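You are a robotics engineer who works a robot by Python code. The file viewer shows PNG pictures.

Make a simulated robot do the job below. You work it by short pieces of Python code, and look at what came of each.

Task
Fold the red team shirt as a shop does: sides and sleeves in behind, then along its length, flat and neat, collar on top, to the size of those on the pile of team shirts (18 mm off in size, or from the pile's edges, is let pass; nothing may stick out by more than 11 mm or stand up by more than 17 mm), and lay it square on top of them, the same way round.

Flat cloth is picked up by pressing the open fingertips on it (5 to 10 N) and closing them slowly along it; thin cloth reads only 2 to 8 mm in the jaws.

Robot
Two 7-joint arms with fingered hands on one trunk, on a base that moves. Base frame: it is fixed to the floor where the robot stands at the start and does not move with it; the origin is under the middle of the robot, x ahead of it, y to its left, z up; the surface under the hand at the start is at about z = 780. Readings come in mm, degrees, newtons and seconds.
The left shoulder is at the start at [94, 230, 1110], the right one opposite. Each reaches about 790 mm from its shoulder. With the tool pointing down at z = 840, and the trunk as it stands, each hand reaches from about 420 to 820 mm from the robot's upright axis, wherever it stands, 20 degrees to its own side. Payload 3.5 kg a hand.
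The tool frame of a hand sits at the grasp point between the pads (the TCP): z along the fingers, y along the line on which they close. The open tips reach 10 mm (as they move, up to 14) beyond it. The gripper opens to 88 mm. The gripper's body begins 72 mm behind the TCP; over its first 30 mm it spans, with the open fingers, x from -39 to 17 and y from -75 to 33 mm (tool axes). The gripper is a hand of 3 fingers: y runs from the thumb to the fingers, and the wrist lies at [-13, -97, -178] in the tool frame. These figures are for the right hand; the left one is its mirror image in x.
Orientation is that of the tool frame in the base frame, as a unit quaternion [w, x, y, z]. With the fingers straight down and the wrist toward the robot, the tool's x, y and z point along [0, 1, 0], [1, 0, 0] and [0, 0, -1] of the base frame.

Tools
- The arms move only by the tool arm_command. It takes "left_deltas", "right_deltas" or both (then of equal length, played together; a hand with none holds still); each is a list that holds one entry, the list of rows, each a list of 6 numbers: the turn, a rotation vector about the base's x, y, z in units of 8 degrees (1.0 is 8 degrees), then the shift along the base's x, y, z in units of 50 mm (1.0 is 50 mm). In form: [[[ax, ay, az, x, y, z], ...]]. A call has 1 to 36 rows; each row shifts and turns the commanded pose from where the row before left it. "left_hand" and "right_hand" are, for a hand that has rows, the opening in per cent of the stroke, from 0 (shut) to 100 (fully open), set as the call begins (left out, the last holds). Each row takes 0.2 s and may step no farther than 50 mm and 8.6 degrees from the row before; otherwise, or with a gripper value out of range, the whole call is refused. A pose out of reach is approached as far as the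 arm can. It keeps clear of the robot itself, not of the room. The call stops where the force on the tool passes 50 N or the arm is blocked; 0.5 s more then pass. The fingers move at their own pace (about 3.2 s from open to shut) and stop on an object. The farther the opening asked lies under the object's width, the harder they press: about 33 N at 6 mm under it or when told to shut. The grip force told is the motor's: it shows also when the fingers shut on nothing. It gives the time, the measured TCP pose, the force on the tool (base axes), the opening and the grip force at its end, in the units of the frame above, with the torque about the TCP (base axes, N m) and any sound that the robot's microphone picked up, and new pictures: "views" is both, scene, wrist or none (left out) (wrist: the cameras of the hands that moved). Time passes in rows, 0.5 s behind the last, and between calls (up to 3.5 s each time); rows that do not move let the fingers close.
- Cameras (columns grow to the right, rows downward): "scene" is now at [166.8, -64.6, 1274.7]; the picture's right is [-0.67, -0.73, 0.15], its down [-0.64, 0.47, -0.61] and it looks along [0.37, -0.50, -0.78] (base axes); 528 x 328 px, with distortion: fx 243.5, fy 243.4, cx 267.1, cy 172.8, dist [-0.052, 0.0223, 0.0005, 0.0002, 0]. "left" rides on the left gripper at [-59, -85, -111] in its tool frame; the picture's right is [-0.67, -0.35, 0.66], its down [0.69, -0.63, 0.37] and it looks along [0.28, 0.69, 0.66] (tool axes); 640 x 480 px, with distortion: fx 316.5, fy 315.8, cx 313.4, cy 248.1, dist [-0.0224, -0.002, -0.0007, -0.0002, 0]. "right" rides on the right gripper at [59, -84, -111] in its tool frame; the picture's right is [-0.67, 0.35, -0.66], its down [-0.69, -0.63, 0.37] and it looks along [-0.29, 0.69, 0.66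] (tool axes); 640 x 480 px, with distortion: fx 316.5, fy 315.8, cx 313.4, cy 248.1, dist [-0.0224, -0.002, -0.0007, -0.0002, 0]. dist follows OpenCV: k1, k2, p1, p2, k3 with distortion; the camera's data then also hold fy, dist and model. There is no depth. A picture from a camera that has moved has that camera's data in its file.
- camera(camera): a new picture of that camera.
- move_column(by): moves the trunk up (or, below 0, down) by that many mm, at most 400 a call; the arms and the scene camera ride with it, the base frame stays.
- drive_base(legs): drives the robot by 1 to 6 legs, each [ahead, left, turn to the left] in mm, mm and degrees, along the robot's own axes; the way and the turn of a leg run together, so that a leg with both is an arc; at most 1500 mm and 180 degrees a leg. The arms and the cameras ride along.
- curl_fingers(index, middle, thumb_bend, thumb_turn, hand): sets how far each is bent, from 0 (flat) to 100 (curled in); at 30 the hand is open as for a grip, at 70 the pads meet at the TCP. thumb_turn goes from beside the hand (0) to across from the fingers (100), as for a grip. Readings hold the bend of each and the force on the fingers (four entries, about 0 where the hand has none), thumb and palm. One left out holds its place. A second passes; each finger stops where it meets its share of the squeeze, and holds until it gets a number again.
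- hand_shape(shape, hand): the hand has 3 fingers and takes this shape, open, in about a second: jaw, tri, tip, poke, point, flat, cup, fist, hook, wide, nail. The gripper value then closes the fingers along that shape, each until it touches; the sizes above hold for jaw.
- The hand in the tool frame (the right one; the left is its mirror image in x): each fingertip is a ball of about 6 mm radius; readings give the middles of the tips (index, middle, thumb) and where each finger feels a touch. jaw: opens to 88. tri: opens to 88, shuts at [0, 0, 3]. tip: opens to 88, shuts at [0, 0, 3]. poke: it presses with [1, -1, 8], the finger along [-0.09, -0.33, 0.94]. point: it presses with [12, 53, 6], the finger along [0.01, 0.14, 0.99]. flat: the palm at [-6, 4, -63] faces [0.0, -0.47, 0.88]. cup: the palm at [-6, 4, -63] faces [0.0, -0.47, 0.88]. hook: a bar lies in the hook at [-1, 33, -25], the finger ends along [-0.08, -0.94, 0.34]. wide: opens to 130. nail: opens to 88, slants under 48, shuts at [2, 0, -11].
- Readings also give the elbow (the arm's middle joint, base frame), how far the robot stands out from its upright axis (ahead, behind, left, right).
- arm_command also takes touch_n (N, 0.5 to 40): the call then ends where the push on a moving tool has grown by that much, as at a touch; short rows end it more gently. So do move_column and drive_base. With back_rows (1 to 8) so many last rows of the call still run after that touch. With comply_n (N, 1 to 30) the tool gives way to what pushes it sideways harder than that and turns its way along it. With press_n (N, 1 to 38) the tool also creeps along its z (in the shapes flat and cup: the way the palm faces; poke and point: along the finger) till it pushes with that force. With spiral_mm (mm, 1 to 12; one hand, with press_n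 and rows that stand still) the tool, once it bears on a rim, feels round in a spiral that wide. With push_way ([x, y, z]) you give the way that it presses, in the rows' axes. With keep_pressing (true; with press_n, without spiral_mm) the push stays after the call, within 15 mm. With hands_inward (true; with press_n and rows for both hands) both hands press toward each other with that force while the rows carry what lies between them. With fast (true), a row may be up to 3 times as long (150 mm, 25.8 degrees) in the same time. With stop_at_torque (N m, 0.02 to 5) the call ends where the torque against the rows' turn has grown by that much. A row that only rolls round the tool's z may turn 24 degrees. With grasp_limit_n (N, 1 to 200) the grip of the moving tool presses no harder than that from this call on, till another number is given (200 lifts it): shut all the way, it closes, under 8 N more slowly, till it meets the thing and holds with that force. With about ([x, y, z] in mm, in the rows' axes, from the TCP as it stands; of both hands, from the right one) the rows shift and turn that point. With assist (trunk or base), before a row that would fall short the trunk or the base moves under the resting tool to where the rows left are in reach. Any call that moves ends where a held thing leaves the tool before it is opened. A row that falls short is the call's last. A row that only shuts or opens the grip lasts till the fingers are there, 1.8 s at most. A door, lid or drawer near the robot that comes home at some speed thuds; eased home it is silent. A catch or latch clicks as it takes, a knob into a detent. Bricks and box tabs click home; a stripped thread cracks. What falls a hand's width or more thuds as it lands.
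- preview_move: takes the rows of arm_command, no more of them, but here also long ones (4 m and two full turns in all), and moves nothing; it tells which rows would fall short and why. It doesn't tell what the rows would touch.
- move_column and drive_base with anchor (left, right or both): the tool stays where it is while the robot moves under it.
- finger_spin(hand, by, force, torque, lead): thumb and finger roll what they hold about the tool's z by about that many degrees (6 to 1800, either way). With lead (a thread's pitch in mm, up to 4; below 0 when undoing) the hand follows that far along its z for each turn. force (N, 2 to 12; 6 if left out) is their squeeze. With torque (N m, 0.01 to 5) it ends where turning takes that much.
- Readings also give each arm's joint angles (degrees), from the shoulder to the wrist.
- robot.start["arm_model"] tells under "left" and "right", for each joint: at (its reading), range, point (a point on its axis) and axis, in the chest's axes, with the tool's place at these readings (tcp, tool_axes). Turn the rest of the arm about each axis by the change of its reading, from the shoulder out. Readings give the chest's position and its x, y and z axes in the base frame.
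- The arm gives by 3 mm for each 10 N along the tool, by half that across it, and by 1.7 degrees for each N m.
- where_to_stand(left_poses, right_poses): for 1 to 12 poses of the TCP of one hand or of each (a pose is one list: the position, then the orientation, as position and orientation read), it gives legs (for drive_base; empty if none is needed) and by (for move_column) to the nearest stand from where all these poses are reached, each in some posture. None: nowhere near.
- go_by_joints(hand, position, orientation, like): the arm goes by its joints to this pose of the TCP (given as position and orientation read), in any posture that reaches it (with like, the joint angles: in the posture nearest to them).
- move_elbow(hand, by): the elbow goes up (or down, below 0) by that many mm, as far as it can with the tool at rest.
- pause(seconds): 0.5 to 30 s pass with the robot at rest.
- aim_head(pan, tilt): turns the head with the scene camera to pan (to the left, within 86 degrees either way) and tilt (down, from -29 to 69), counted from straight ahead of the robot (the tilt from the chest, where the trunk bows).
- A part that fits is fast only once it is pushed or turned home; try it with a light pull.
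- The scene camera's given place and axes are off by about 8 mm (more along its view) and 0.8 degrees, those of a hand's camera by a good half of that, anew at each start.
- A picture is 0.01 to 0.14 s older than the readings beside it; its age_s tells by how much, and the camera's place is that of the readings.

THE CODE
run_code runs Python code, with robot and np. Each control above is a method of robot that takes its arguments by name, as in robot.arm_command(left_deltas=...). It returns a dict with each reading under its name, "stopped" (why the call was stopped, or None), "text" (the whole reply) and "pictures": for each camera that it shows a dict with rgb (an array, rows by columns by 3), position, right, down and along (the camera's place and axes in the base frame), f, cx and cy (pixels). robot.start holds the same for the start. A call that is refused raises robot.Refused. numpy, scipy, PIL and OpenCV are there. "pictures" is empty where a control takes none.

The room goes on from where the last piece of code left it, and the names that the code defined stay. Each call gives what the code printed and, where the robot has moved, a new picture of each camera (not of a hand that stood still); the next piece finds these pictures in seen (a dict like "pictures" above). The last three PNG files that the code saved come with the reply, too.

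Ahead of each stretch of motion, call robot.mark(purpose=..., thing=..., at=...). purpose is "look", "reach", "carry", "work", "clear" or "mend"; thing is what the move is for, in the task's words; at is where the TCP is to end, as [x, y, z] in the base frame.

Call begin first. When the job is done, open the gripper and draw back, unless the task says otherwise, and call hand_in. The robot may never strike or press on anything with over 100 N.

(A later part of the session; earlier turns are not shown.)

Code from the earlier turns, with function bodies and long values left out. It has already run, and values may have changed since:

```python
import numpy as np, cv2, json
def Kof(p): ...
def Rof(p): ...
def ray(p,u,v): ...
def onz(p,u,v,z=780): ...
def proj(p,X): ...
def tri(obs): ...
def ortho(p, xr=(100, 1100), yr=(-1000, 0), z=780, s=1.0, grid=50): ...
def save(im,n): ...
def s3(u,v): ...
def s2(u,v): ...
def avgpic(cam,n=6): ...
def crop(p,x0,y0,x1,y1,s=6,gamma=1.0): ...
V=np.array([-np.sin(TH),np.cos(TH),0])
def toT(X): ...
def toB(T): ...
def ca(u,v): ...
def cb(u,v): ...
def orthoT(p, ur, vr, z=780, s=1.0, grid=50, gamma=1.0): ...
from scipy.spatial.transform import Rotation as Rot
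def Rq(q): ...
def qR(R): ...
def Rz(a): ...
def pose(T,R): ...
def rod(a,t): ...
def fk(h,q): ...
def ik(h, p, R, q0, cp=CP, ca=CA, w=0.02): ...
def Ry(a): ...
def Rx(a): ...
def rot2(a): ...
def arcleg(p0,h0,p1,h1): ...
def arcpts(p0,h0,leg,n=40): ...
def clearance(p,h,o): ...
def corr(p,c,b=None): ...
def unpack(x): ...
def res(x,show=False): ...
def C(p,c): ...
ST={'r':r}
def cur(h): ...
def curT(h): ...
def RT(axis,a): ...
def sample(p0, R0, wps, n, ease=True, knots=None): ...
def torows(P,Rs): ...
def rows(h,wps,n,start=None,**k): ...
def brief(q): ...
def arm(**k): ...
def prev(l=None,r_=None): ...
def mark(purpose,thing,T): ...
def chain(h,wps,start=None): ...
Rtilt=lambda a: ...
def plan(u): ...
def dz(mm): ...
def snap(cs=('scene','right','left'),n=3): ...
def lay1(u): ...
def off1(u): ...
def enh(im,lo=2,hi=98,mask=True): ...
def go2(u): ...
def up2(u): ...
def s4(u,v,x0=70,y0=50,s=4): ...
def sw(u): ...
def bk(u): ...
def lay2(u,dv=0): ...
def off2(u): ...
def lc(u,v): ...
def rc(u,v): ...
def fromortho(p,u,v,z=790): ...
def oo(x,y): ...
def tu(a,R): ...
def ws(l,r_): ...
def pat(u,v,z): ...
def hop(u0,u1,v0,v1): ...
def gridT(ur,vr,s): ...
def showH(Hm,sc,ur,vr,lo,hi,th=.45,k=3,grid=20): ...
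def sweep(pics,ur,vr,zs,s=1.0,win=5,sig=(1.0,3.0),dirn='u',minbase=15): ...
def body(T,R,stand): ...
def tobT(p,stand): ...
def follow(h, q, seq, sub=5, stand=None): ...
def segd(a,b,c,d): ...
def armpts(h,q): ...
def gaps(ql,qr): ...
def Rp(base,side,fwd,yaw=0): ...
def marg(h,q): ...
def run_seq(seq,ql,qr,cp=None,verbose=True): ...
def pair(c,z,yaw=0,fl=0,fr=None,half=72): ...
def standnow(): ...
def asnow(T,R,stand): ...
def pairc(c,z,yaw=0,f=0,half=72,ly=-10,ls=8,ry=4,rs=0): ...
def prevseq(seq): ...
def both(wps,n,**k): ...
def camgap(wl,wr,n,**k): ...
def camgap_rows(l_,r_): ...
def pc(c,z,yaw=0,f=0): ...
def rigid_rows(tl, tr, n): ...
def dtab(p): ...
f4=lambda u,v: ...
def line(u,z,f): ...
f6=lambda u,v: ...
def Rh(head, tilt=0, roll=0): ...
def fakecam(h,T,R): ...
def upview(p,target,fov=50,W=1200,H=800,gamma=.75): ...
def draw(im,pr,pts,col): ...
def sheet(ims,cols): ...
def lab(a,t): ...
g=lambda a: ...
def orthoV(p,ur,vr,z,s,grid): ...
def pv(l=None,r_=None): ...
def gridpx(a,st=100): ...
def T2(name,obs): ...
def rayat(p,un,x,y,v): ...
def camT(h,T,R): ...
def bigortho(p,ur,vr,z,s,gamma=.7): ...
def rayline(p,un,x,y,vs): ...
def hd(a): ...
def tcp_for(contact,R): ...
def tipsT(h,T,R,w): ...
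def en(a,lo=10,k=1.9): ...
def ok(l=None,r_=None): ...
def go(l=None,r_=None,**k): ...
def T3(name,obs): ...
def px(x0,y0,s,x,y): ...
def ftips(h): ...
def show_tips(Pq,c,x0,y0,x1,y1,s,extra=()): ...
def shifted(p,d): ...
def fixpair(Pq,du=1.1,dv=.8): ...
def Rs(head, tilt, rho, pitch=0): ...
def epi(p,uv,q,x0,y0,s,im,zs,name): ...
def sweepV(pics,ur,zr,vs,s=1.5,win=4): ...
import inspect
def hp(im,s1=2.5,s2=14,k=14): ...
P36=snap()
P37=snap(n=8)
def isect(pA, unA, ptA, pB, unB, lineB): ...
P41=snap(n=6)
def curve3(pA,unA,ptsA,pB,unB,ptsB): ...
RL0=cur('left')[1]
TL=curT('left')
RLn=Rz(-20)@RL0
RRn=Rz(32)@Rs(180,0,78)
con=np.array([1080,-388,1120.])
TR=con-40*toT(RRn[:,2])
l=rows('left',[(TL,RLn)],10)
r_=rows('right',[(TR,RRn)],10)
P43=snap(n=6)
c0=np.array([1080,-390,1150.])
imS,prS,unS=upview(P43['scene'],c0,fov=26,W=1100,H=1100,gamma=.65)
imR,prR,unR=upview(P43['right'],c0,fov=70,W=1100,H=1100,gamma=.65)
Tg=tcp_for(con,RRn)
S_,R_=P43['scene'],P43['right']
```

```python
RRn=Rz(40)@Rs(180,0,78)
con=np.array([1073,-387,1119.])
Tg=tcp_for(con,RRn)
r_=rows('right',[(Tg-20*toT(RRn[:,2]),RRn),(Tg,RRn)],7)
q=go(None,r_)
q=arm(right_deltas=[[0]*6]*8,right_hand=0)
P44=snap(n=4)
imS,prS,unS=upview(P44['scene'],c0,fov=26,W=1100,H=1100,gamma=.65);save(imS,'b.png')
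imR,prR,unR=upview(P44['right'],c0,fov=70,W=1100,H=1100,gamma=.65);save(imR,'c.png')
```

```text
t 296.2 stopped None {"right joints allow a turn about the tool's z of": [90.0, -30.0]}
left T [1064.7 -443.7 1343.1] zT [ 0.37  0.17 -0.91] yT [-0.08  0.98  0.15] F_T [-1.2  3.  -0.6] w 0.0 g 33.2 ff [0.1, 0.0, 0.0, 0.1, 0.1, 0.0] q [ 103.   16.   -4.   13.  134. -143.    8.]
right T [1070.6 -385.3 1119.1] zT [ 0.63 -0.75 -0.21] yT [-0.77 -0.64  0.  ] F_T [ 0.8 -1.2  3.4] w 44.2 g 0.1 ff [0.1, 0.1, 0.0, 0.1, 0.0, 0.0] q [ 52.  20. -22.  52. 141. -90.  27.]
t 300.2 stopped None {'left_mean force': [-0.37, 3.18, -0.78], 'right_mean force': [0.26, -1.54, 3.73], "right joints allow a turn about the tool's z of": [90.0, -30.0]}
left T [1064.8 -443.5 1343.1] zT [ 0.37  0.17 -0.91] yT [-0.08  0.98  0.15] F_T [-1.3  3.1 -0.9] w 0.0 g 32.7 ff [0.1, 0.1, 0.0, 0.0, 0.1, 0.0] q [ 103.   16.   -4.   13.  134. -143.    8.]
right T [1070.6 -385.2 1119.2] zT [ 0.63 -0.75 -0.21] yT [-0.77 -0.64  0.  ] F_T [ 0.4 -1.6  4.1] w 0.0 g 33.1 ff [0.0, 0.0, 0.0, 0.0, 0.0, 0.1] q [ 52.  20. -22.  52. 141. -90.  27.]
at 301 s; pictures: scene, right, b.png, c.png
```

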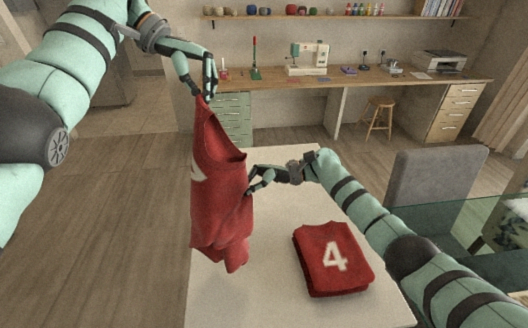

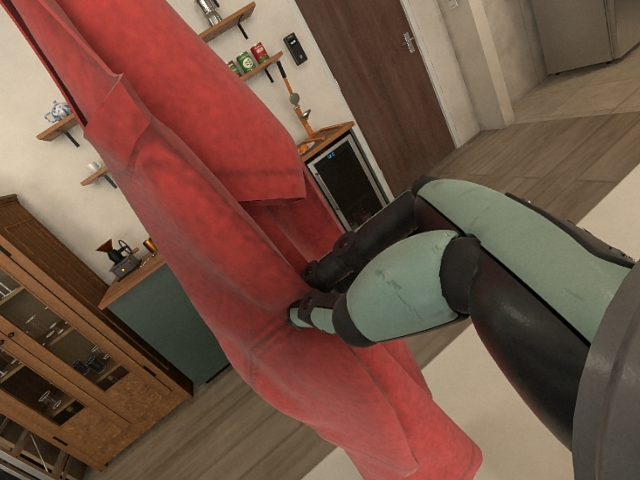

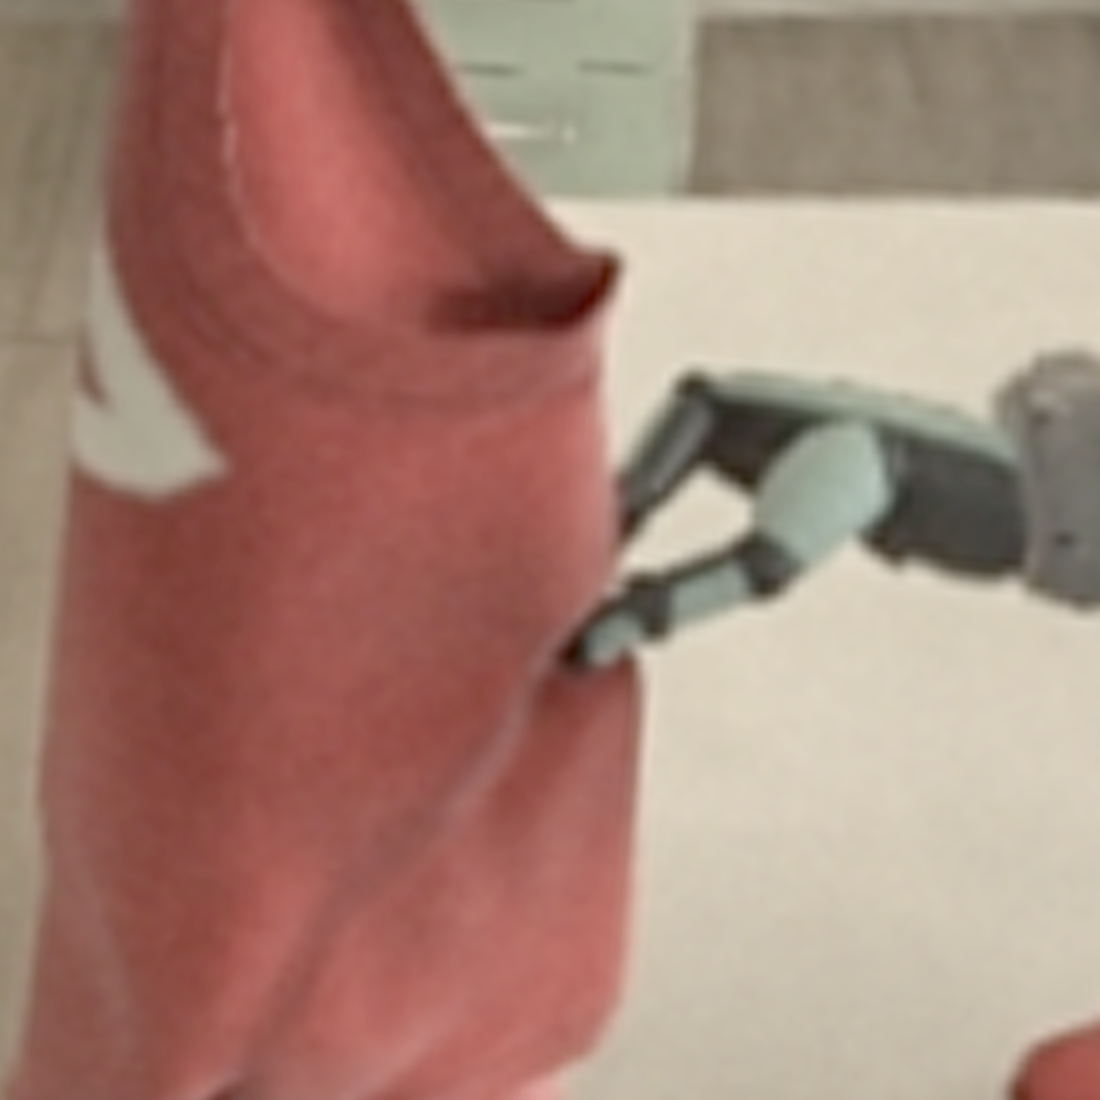

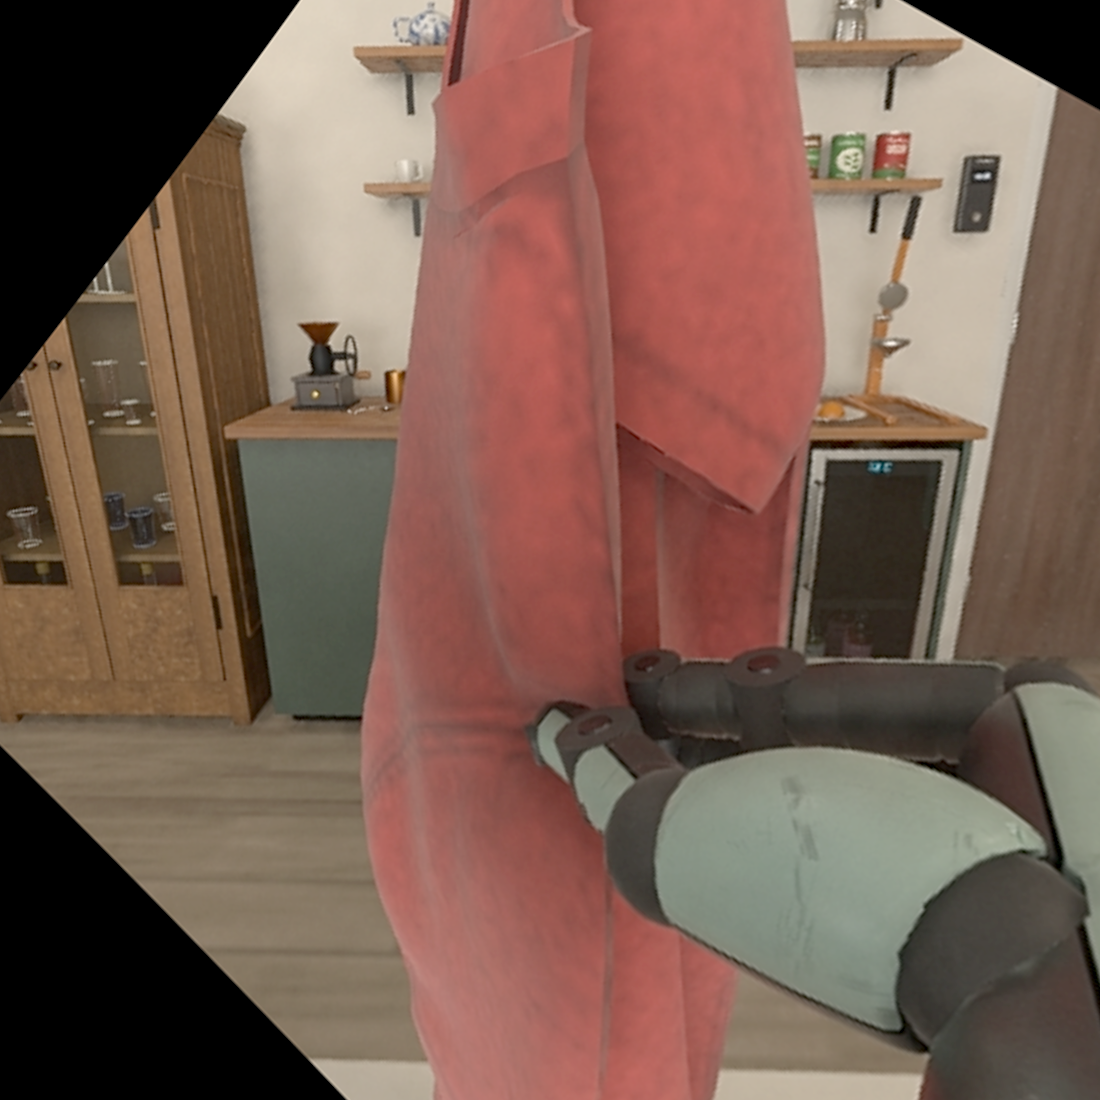

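```python
TL=np.array([1060,-545,1335.]);TR=np.array([1060,-285,1316.])
RLn=Rs(180,10,-20);RRn=Rs(180,10,12)
l=rows('left',[(TL,RLn)],22)
mid=Rot.from_matrix([cur('right')[1],RRn]).mean().as_matrix()
r_=rows('right',[(np.array([1066,-305,1195.]),mid),(TR,RRn)],22)
pv(l,r_);print(camgap_rows(l,r_))
pl,pr=cur('left')[0].copy(),cur('right')[0].copy()
print([int(np.linalg.norm(pl+50*np.sum(np.array(l)[:i+1,3:],0)-pr-50*np.sum(np.array(r_)[:i+1,3:],0))) for i in range(22)])
```

```text
every row is in reach
[384. 384. 382. 379. 376. 371. 366. 359. 350. 340. 329. 317. 304. 292.
 278. 265. 251. 237. 224. 211. 203. 200.]
[230, 230, 229, 228, 229, 230, 231, 233, 234, 236, 236, 237, 238, 240, 242, 244, 247, 250, 254, 257, 259, 260]
at 301 s; pictures: scene
```

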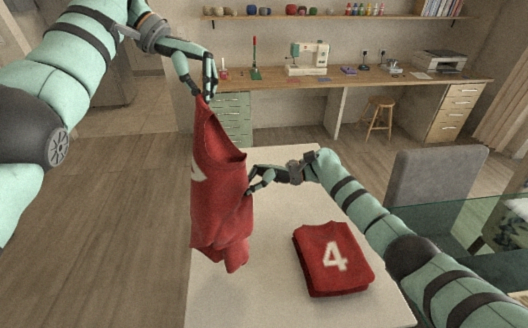

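```python
mark('mend','red team shirt',TR)
q=go(l,r_)
P45=snap(n=4)
imS,prS,unS=upview(P45['scene'],(1060,-420,1110),fov=60,W=1300,H=1300,gamma=.65);save(imS,'b.png')
```

```text
t 306.2 stopped None {"left joints allow a turn about the tool's z of": [120.0, -90.0], "right joints allow a turn about the tool's z of": [90.0, -120.0]}
left T [1060.9 -544.7 1335.3] zT [-0.17  0.33 -0.93] yT [-0.99 -0.05  0.16] F_T [0.7 2.3 0.7] w 0.0 g 32.8 ff [0.0, 0.1, 0.0, 0.1, 0.1, 0.1] q [  71.   44.  -20.  103.   94. -119.   99.]
right T [1060.9 -285.7 1316.1] zT [-0.17 -0.21 -0.96] yT [-0.99  0.03  0.17] F_T [ 2.3 -0.8  0.9] w 0.0 g 33.5 ff [0.1, 0.0, 0.1, 0.1, 0.1, 0.1] q [  83.   55.  -45.  104.   94. -103.   99.]
at 307 s; pictures: scene, right, left, b.png
```

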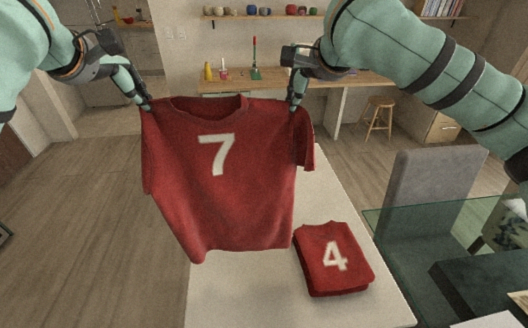

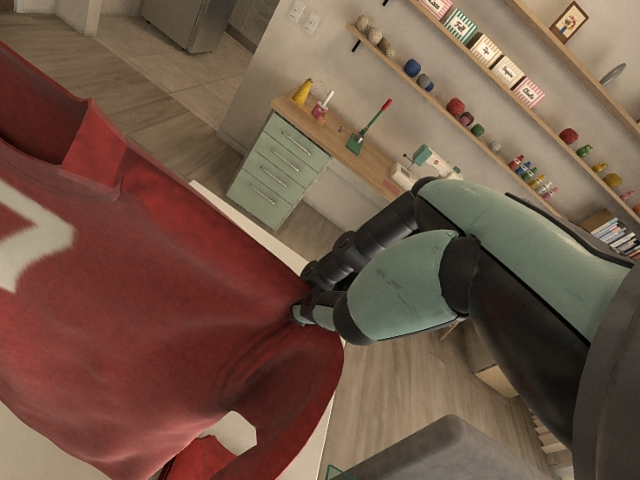

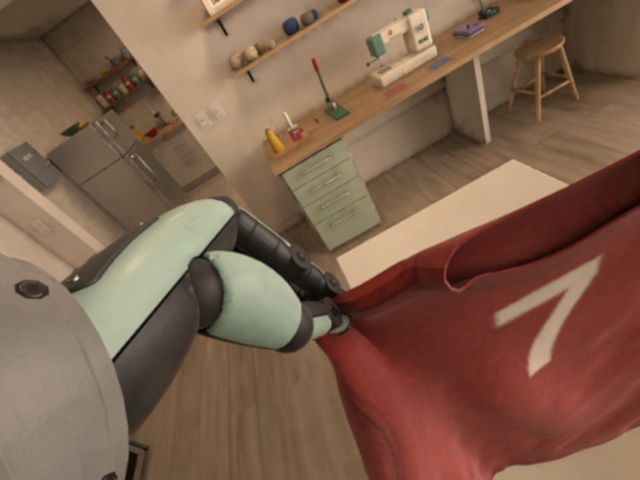

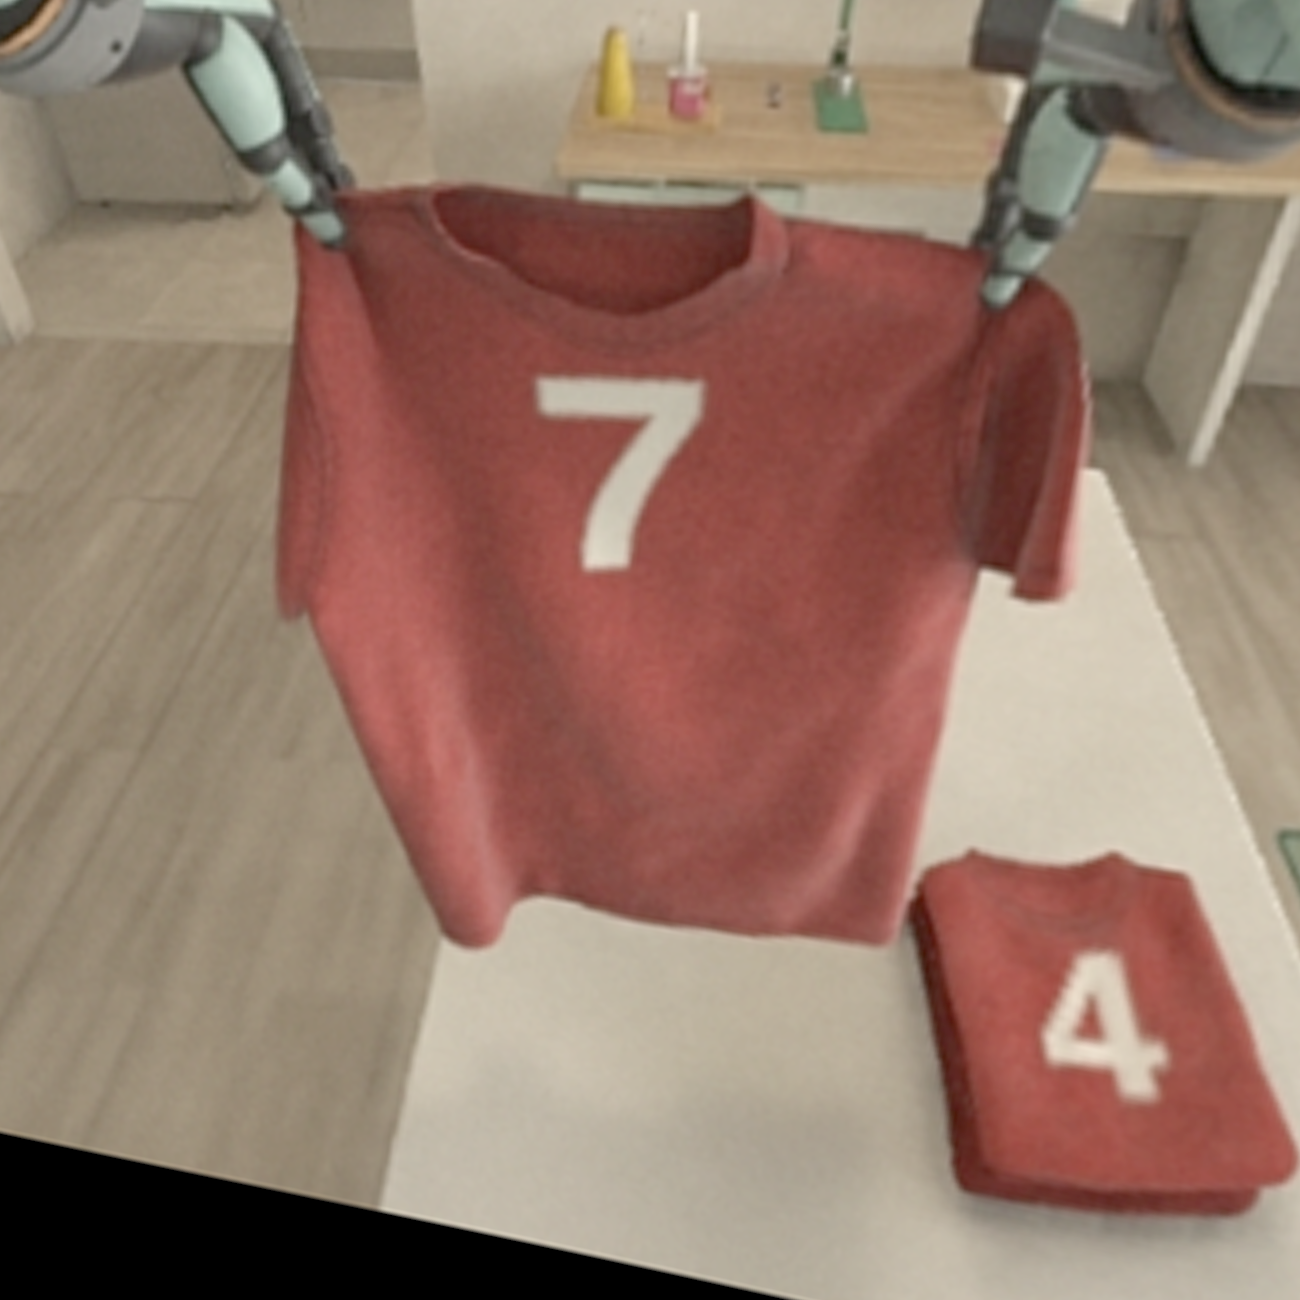

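```python
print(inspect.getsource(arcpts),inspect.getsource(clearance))
a=orthoT(P45['scene'],(-400,2200),(-2200,200),z=0,s=.4,grid=200)
b=orthoT(P37['right'],(-400,2200),(-2200,200),z=0,s=.4,grid=200)
c=orthoT(P41['scene'],(-400,2200),(-2200,200),z=0,s=.4,grid=200)
save(np.hstack([c,b]),'a.png')
save(np.hstack([orthoT(P36['right'],(-400,2200),(-2200,200),z=0,s=.4,grid=200),orthoT(P43['right'],(-400,2200),(-2200,200),z=0,s=.4,grid=200)]),'b.png')
```

```text
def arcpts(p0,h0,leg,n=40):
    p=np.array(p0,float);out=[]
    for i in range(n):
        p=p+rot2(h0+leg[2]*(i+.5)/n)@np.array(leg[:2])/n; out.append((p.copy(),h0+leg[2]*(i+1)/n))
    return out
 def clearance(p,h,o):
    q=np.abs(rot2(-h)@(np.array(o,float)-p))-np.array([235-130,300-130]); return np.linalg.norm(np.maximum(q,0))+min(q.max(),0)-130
at 307 s; pictures: none, as the robot has not moved
```

```python
import os
print(os.getcwd(),[(n,os.path.getsize(n)) for n in('a.png','b.png')])
ims=[orthoT(p,(-400,2200),(-2200,200),z=0,s=.3,grid=200) for p in (P41['scene'],P37['right'],P36['right'],P43['right'])]
save(sheet(ims,2),'c.png')
```

```text
/workdir/runs/start0 [('a.png', 753690), ('b.png', 955774)]
at 307 s; pictures: c.png
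```

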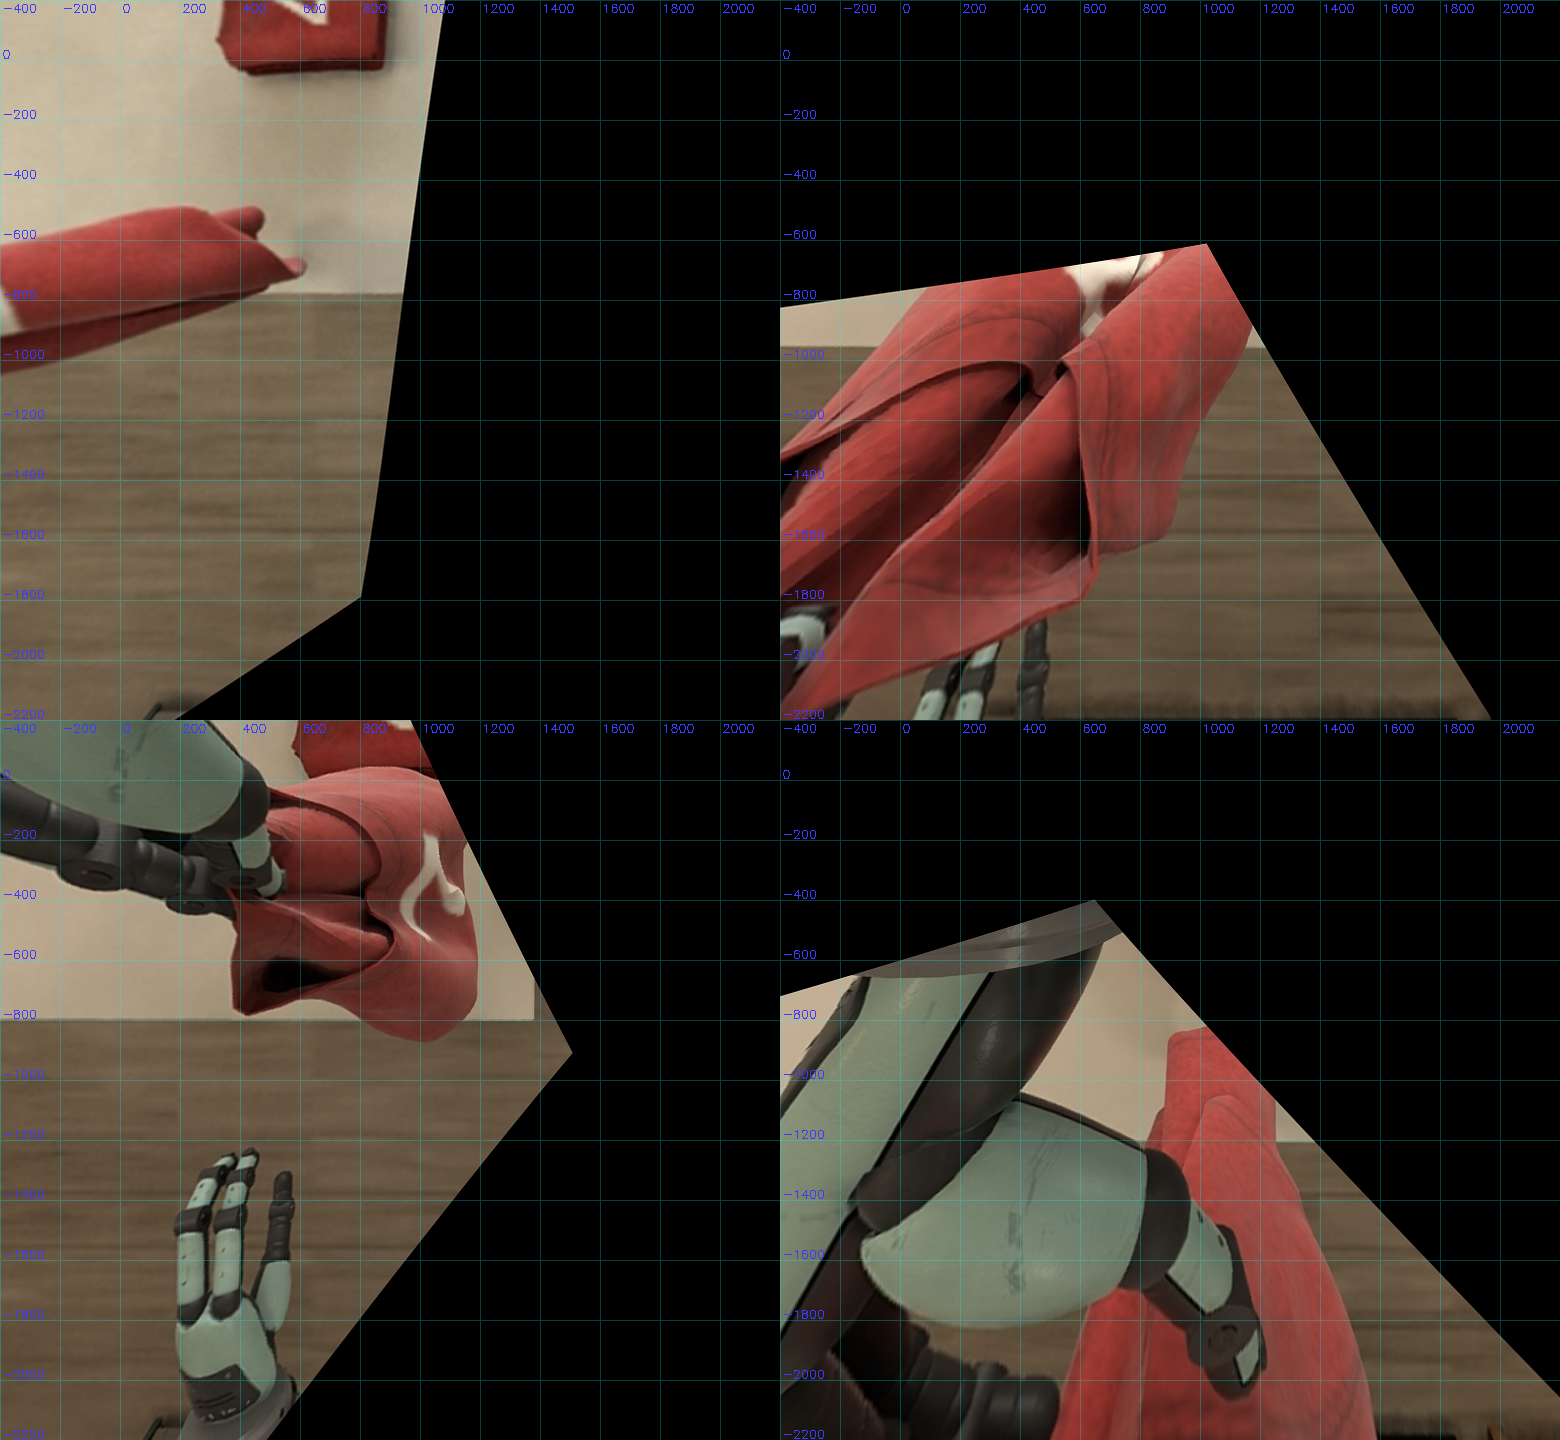

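```python
def pathcheck(wps):
    s0=standnow();p=np.array(s0[:2]);h=s0[2];legs=[];mn=1e9
    edge=[(u,-578) for u in range(367,1306,20)]+[(1305,v) for v in range(-578,57,20)]
    for w in wps:
        leg=arcleg(p,h,w[:2],w[2]);legs.append(leg)
        c=min(clearance(pp,hh,o) for pp,hh in arcpts(p,h,leg) for o in edge)
        print(np.round(leg),'clear',round(c));p=np.array(w[:2],float);h=w[2]
    return legs
legs=pathcheck([(1400,-970,140),(720,-860,90)])
legs=pathcheck([(1450,-950,150),(720,-880,90)])
legs=pathcheck([(1300,-1000,135),(720,-880,90)])
```

```text
[ -7. 607. -40.] clear 35
[400. 588. -50.] clear 47
[  2. 567. -30.] clear 38
[446. 625. -60.] clear 67
[ 49. 677. -45.] clear 12
[342. 503. -45.] clear 67
at 307 s; pictures: none, as the robot has not moved
```

```python
legs=pathcheck([(1530,-960,158),(1050,-1080,112),(720,-880,90)])
mark('mend','red team shirt',(850,-345,1316))
q=robot.drive_base(legs=legs);ST['r']=q;brief(q);print(standnow())
P46=snap(n=4)
save(crop(P46['scene'],0,0,528,328,s=3),'a.png')
```

```text
[-40. 557. -22.] clear 55
[262. 436. -46.] clear 137
[261. 288. -22.] clear 67
t 315.3 stopped None {}
left T [ 585.4 -341.5 1334.4] zT [ 0.33  0.17 -0.93] yT [-0.05  0.99  0.16] F_T [ 0.4 -0.6  0. ] w 0.0 g 32.9 ff [0.0, 0.0, 0.0, 0.0, 0.0, 0.0] q [  71.   44.  -20.  103.   94. -119.   99.]
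right T [ 843.9 -342.4 1315.5] zT [-0.2   0.17 -0.96] yT [0.04 0.99 0.16] F_T [-0.5 -2.2  0.7] w 0.0 g 33.2 ff [0.0, 0.0, 0.0, 0.0, 0.0, 0.0] q [  83.   55.  -45.  104.   94. -103.   99.]
(np.float64(719.7186435434664), np.float64(-879.6715546929731), 89.5)
at 318 s; pictures: scene, right, left, a.png
```

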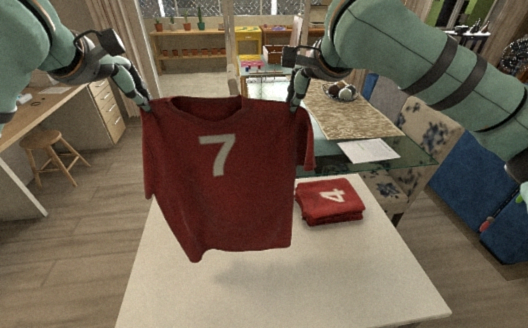

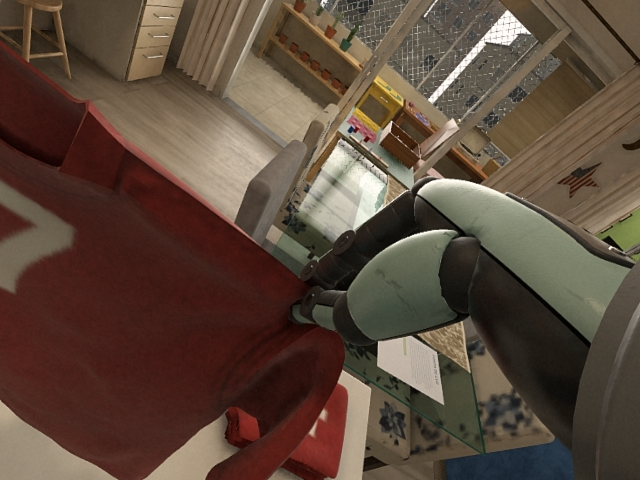

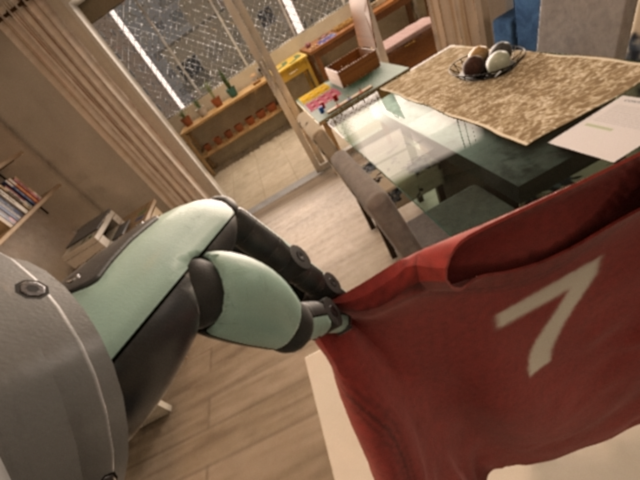

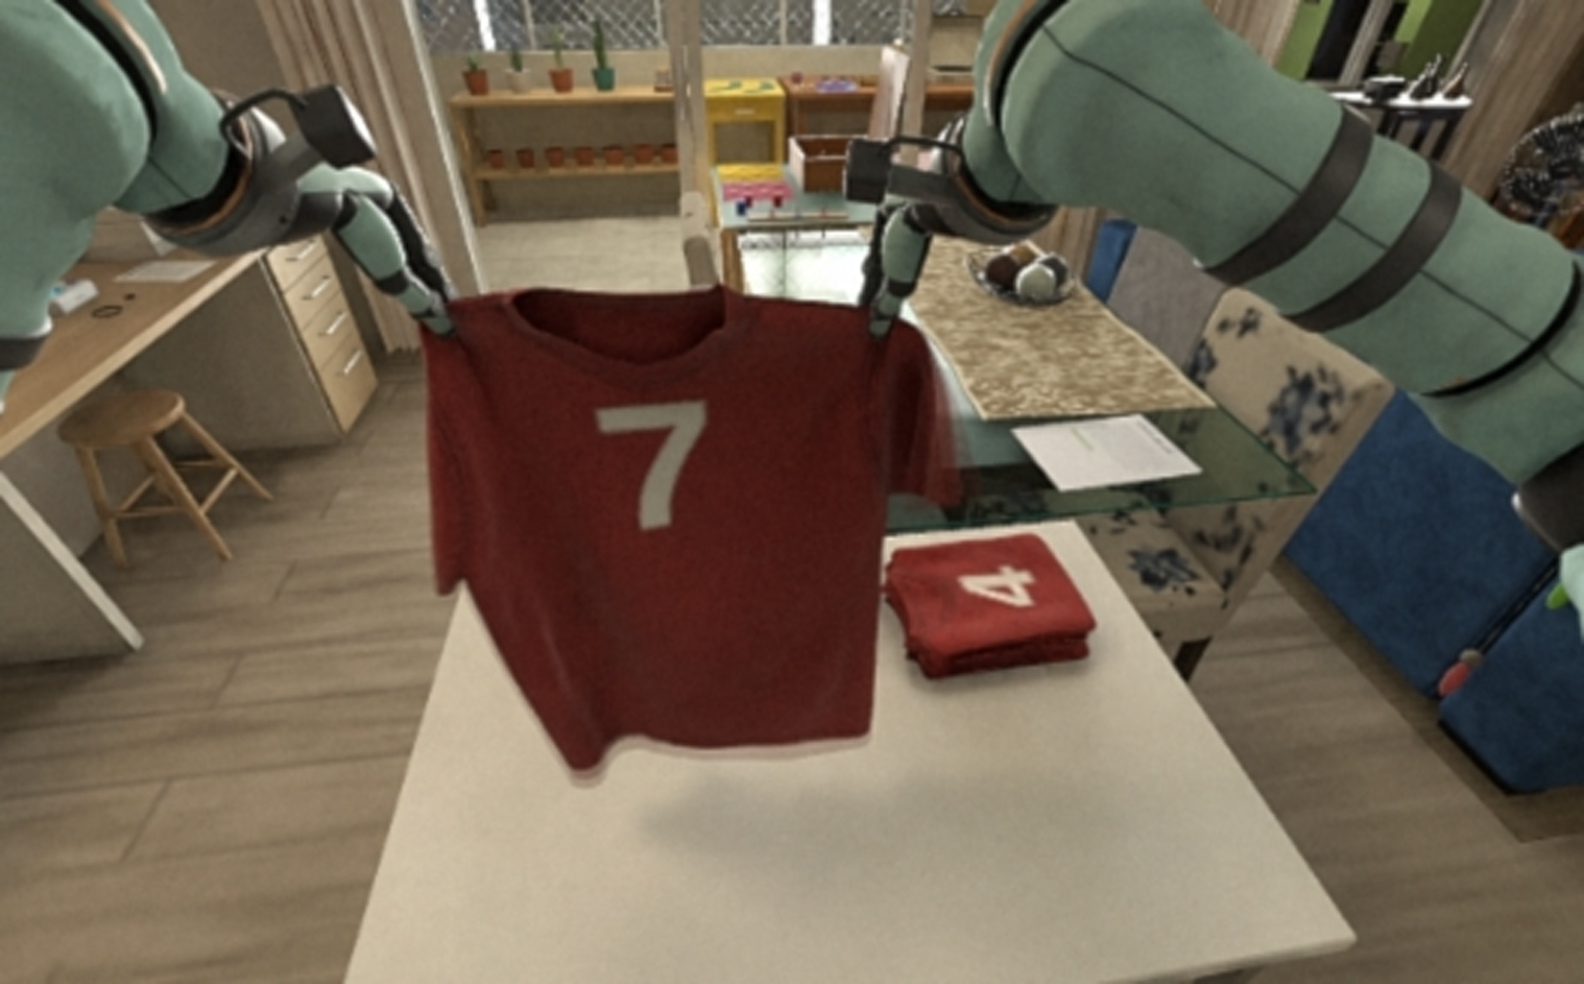

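```python
def Rw(tilt,rho,yaw=0,H=90): return Rz(H-180+yaw)@Rs(180,tilt,rho)
def RLw(t,spin=0): 
    R=Rz(-90)@RT(V,0)@Rh(180,t,0)
    return R
def Rlay(tilt,inpl,spin=0,H=90):
    # cloth plane tilted by 'tilt'; tool turned in that plane by 'inpl' (as rho at tilt 0), then spun about the cloth's long axis
    R0=Rh(H,0,0);Rt=Rh(H,tilt,0)
    Rin=Rz(H-180)@Rs(180,0,inpl)
    M=Rt@R0.T
    return M@Rz(spin)@Rin
print(toT(Rlay(10,-20)[:,2]),toT(cur('left')[1][:,2]),toT(Rlay(50,-20)[:,2]),toT(Rlay(50,-20)[:,1]))
uL,uR=586,845
def pair(v,z,tilt,ang):
    # right grip is 19 mm farther along the cloth
    d=np.array([0,np.sin(np.radians(ang)),-np.cos(np.radians(ang))])*19
    return (np.array([uL,v,z]),Rlay(tilt,-20,20)),(np.array([uR,v,z])+d,Rlay(tilt,12,25))
W=[pair(-200,1310,20,0),pair(-85,1262,30,0),pair(-130,1190,32,5),pair(-240,1085,35,10),pair(-335,1000,38,15)]
l=rows('left',[w[0] for w in W],34);r_=rows('right',[w[1] for w in W],34)
pv(l,r_);print(camgap_rows(l,r_).min())
```

```text
[ 0.34202014  0.16317591 -0.92541658] [ 0.33436275  0.17018214 -0.92695178] [ 0.34202014  0.71984631 -0.60402277] [3.48872493e-17 6.42787610e-01 7.66044443e-01]
    right hand would fall short: row 14, 15, 16 (row 14: the arm is stretched; short by 12.0 mm and 1.0 degrees; another posture of the arm reaches the last pose; with assist the robot looks for a place f
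199.0
at 319 s; pictures: scene
```

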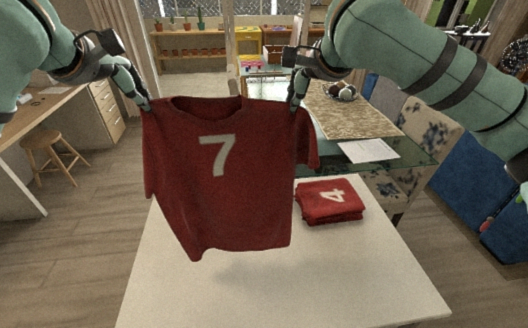

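```python
def pair(v,z,tilt,ang,sl=20,sr=18):
    d=np.array([0,np.sin(np.radians(ang)),-np.cos(np.radians(ang))])*19
    return (np.array([uL,v,z]),Rlay(tilt,-20,sl)),(np.array([uR,v,z])+d,Rlay(tilt,12,sr))
W=[pair(-200,1310,22,0),pair(-100,1262,34,0),pair(-140,1190,34,5),pair(-245,1088,36,10),pair(-335,1005,38,15)]
l=rows('left',[w[0] for w in W],36);r_=rows('right',[w[1] for w in W],36)
mark('mend','red team shirt',W[-1][1][0])
q=go(l,r_)
P47=snap(n=4)
imS,prS,unS=upview(P47['scene'],(700,-280,860),fov=60,W=1400,H=1100,gamma=.65);save(imS,'b.png')
```

```text
t 327.2 stopped None {"left joints allow a turn about the tool's z of": [310.0, -50.0], "right joints allow a turn about the tool's z of": [40.0, -290.0]}
left T [ 586.8 -335.6 1005.4] zT [ 0.32  0.67 -0.67] yT [-0.34  0.74  0.58] F_T [ 0.6 -0.4  1.7] w 0.0 g 33.2 ff [0.0, 0.0, 0.1, 0.0, 0.1, 0.0] q [ 17.  26. -34. 104. -18. -52. 105.]
right T [ 847.3 -330.8  987.2] zT [-0.2   0.55 -0.81] yT [-0.31  0.75  0.59] F_T [ 0.1 -0.8  0.5] w 0.0 g 33.0 ff [0.0, 0.0, 0.0, 0.0, 0.0, 0.0] q [ 21.  30. -31. 100.  12. -37.  42.]
at 329 s; pictures: scene, right, left, b.png
```

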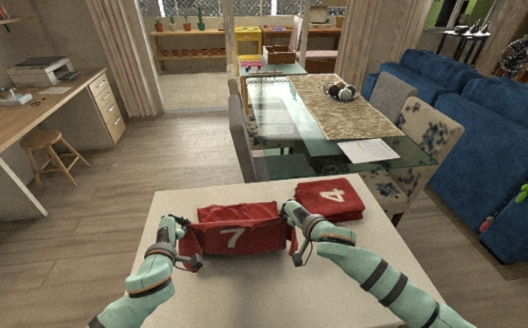

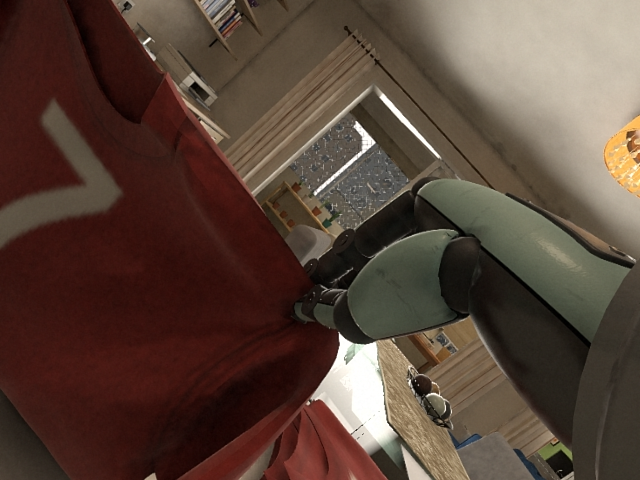

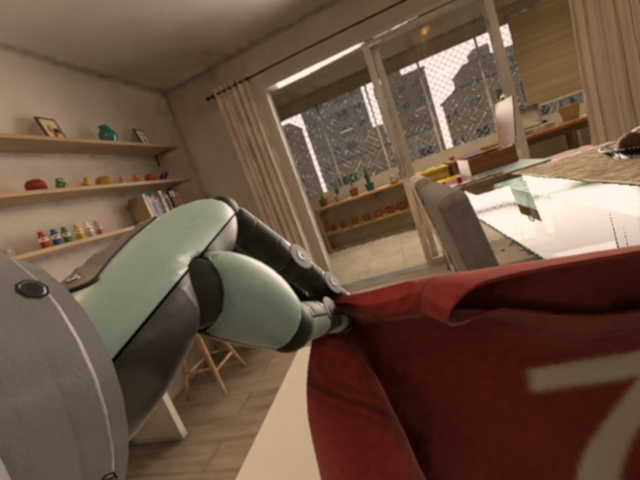

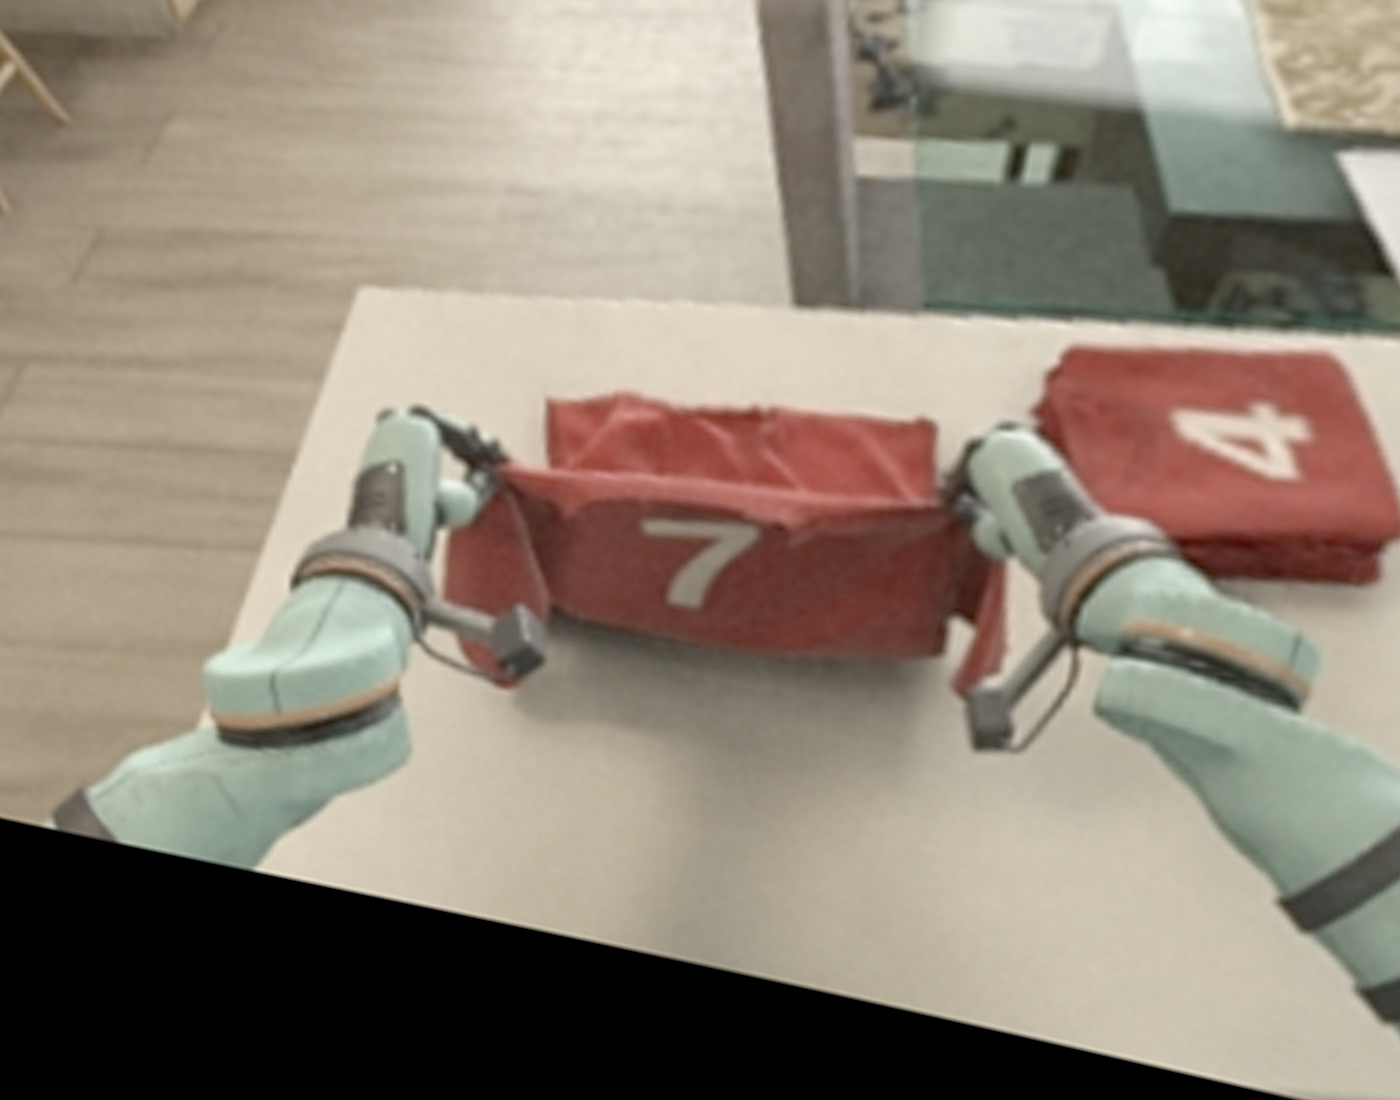

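```python
mark('look','red team shirt',curT('right'))
q=robot.aim_head(pan=0,tilt=54);ST['r']=q
P47=snap(n=6)
print({c:toT(P47[c]['position']).round() for c in P47},q['chest position'],q['trunk travel left (down, up)'])
save(orthoT(P47['scene'],(400,1050),(-620,0),z=783,s=2,grid=50,gamma=.7),'a.png')
imS,prS,unS=upview(P47['scene'],(700,-300,880),fov=50,W=1400,H=1000,gamma=.65);save(imS,'b.png')
imR,prR,unR=upview(P47['right'],(800,-330,900),fov=90,W=900,H=900,gamma=.55)
imL,prL,unL=upview(P47['left'],(600,-330,920),fov=90,W=900,H=900,gamma=.55);save(np.hstack([imL,imR]),'c.png')
```

```text
{'scene': array([ 721., -788., 1483.]), 'right': array([ 842., -478., 1022.]), 'left': array([ 633., -480., 1062.])} [457.7, -1057.8, 1294.9] [-370.0, 85.0]
at 334 s; pictures: scene, a.png, b.png, c.png
```

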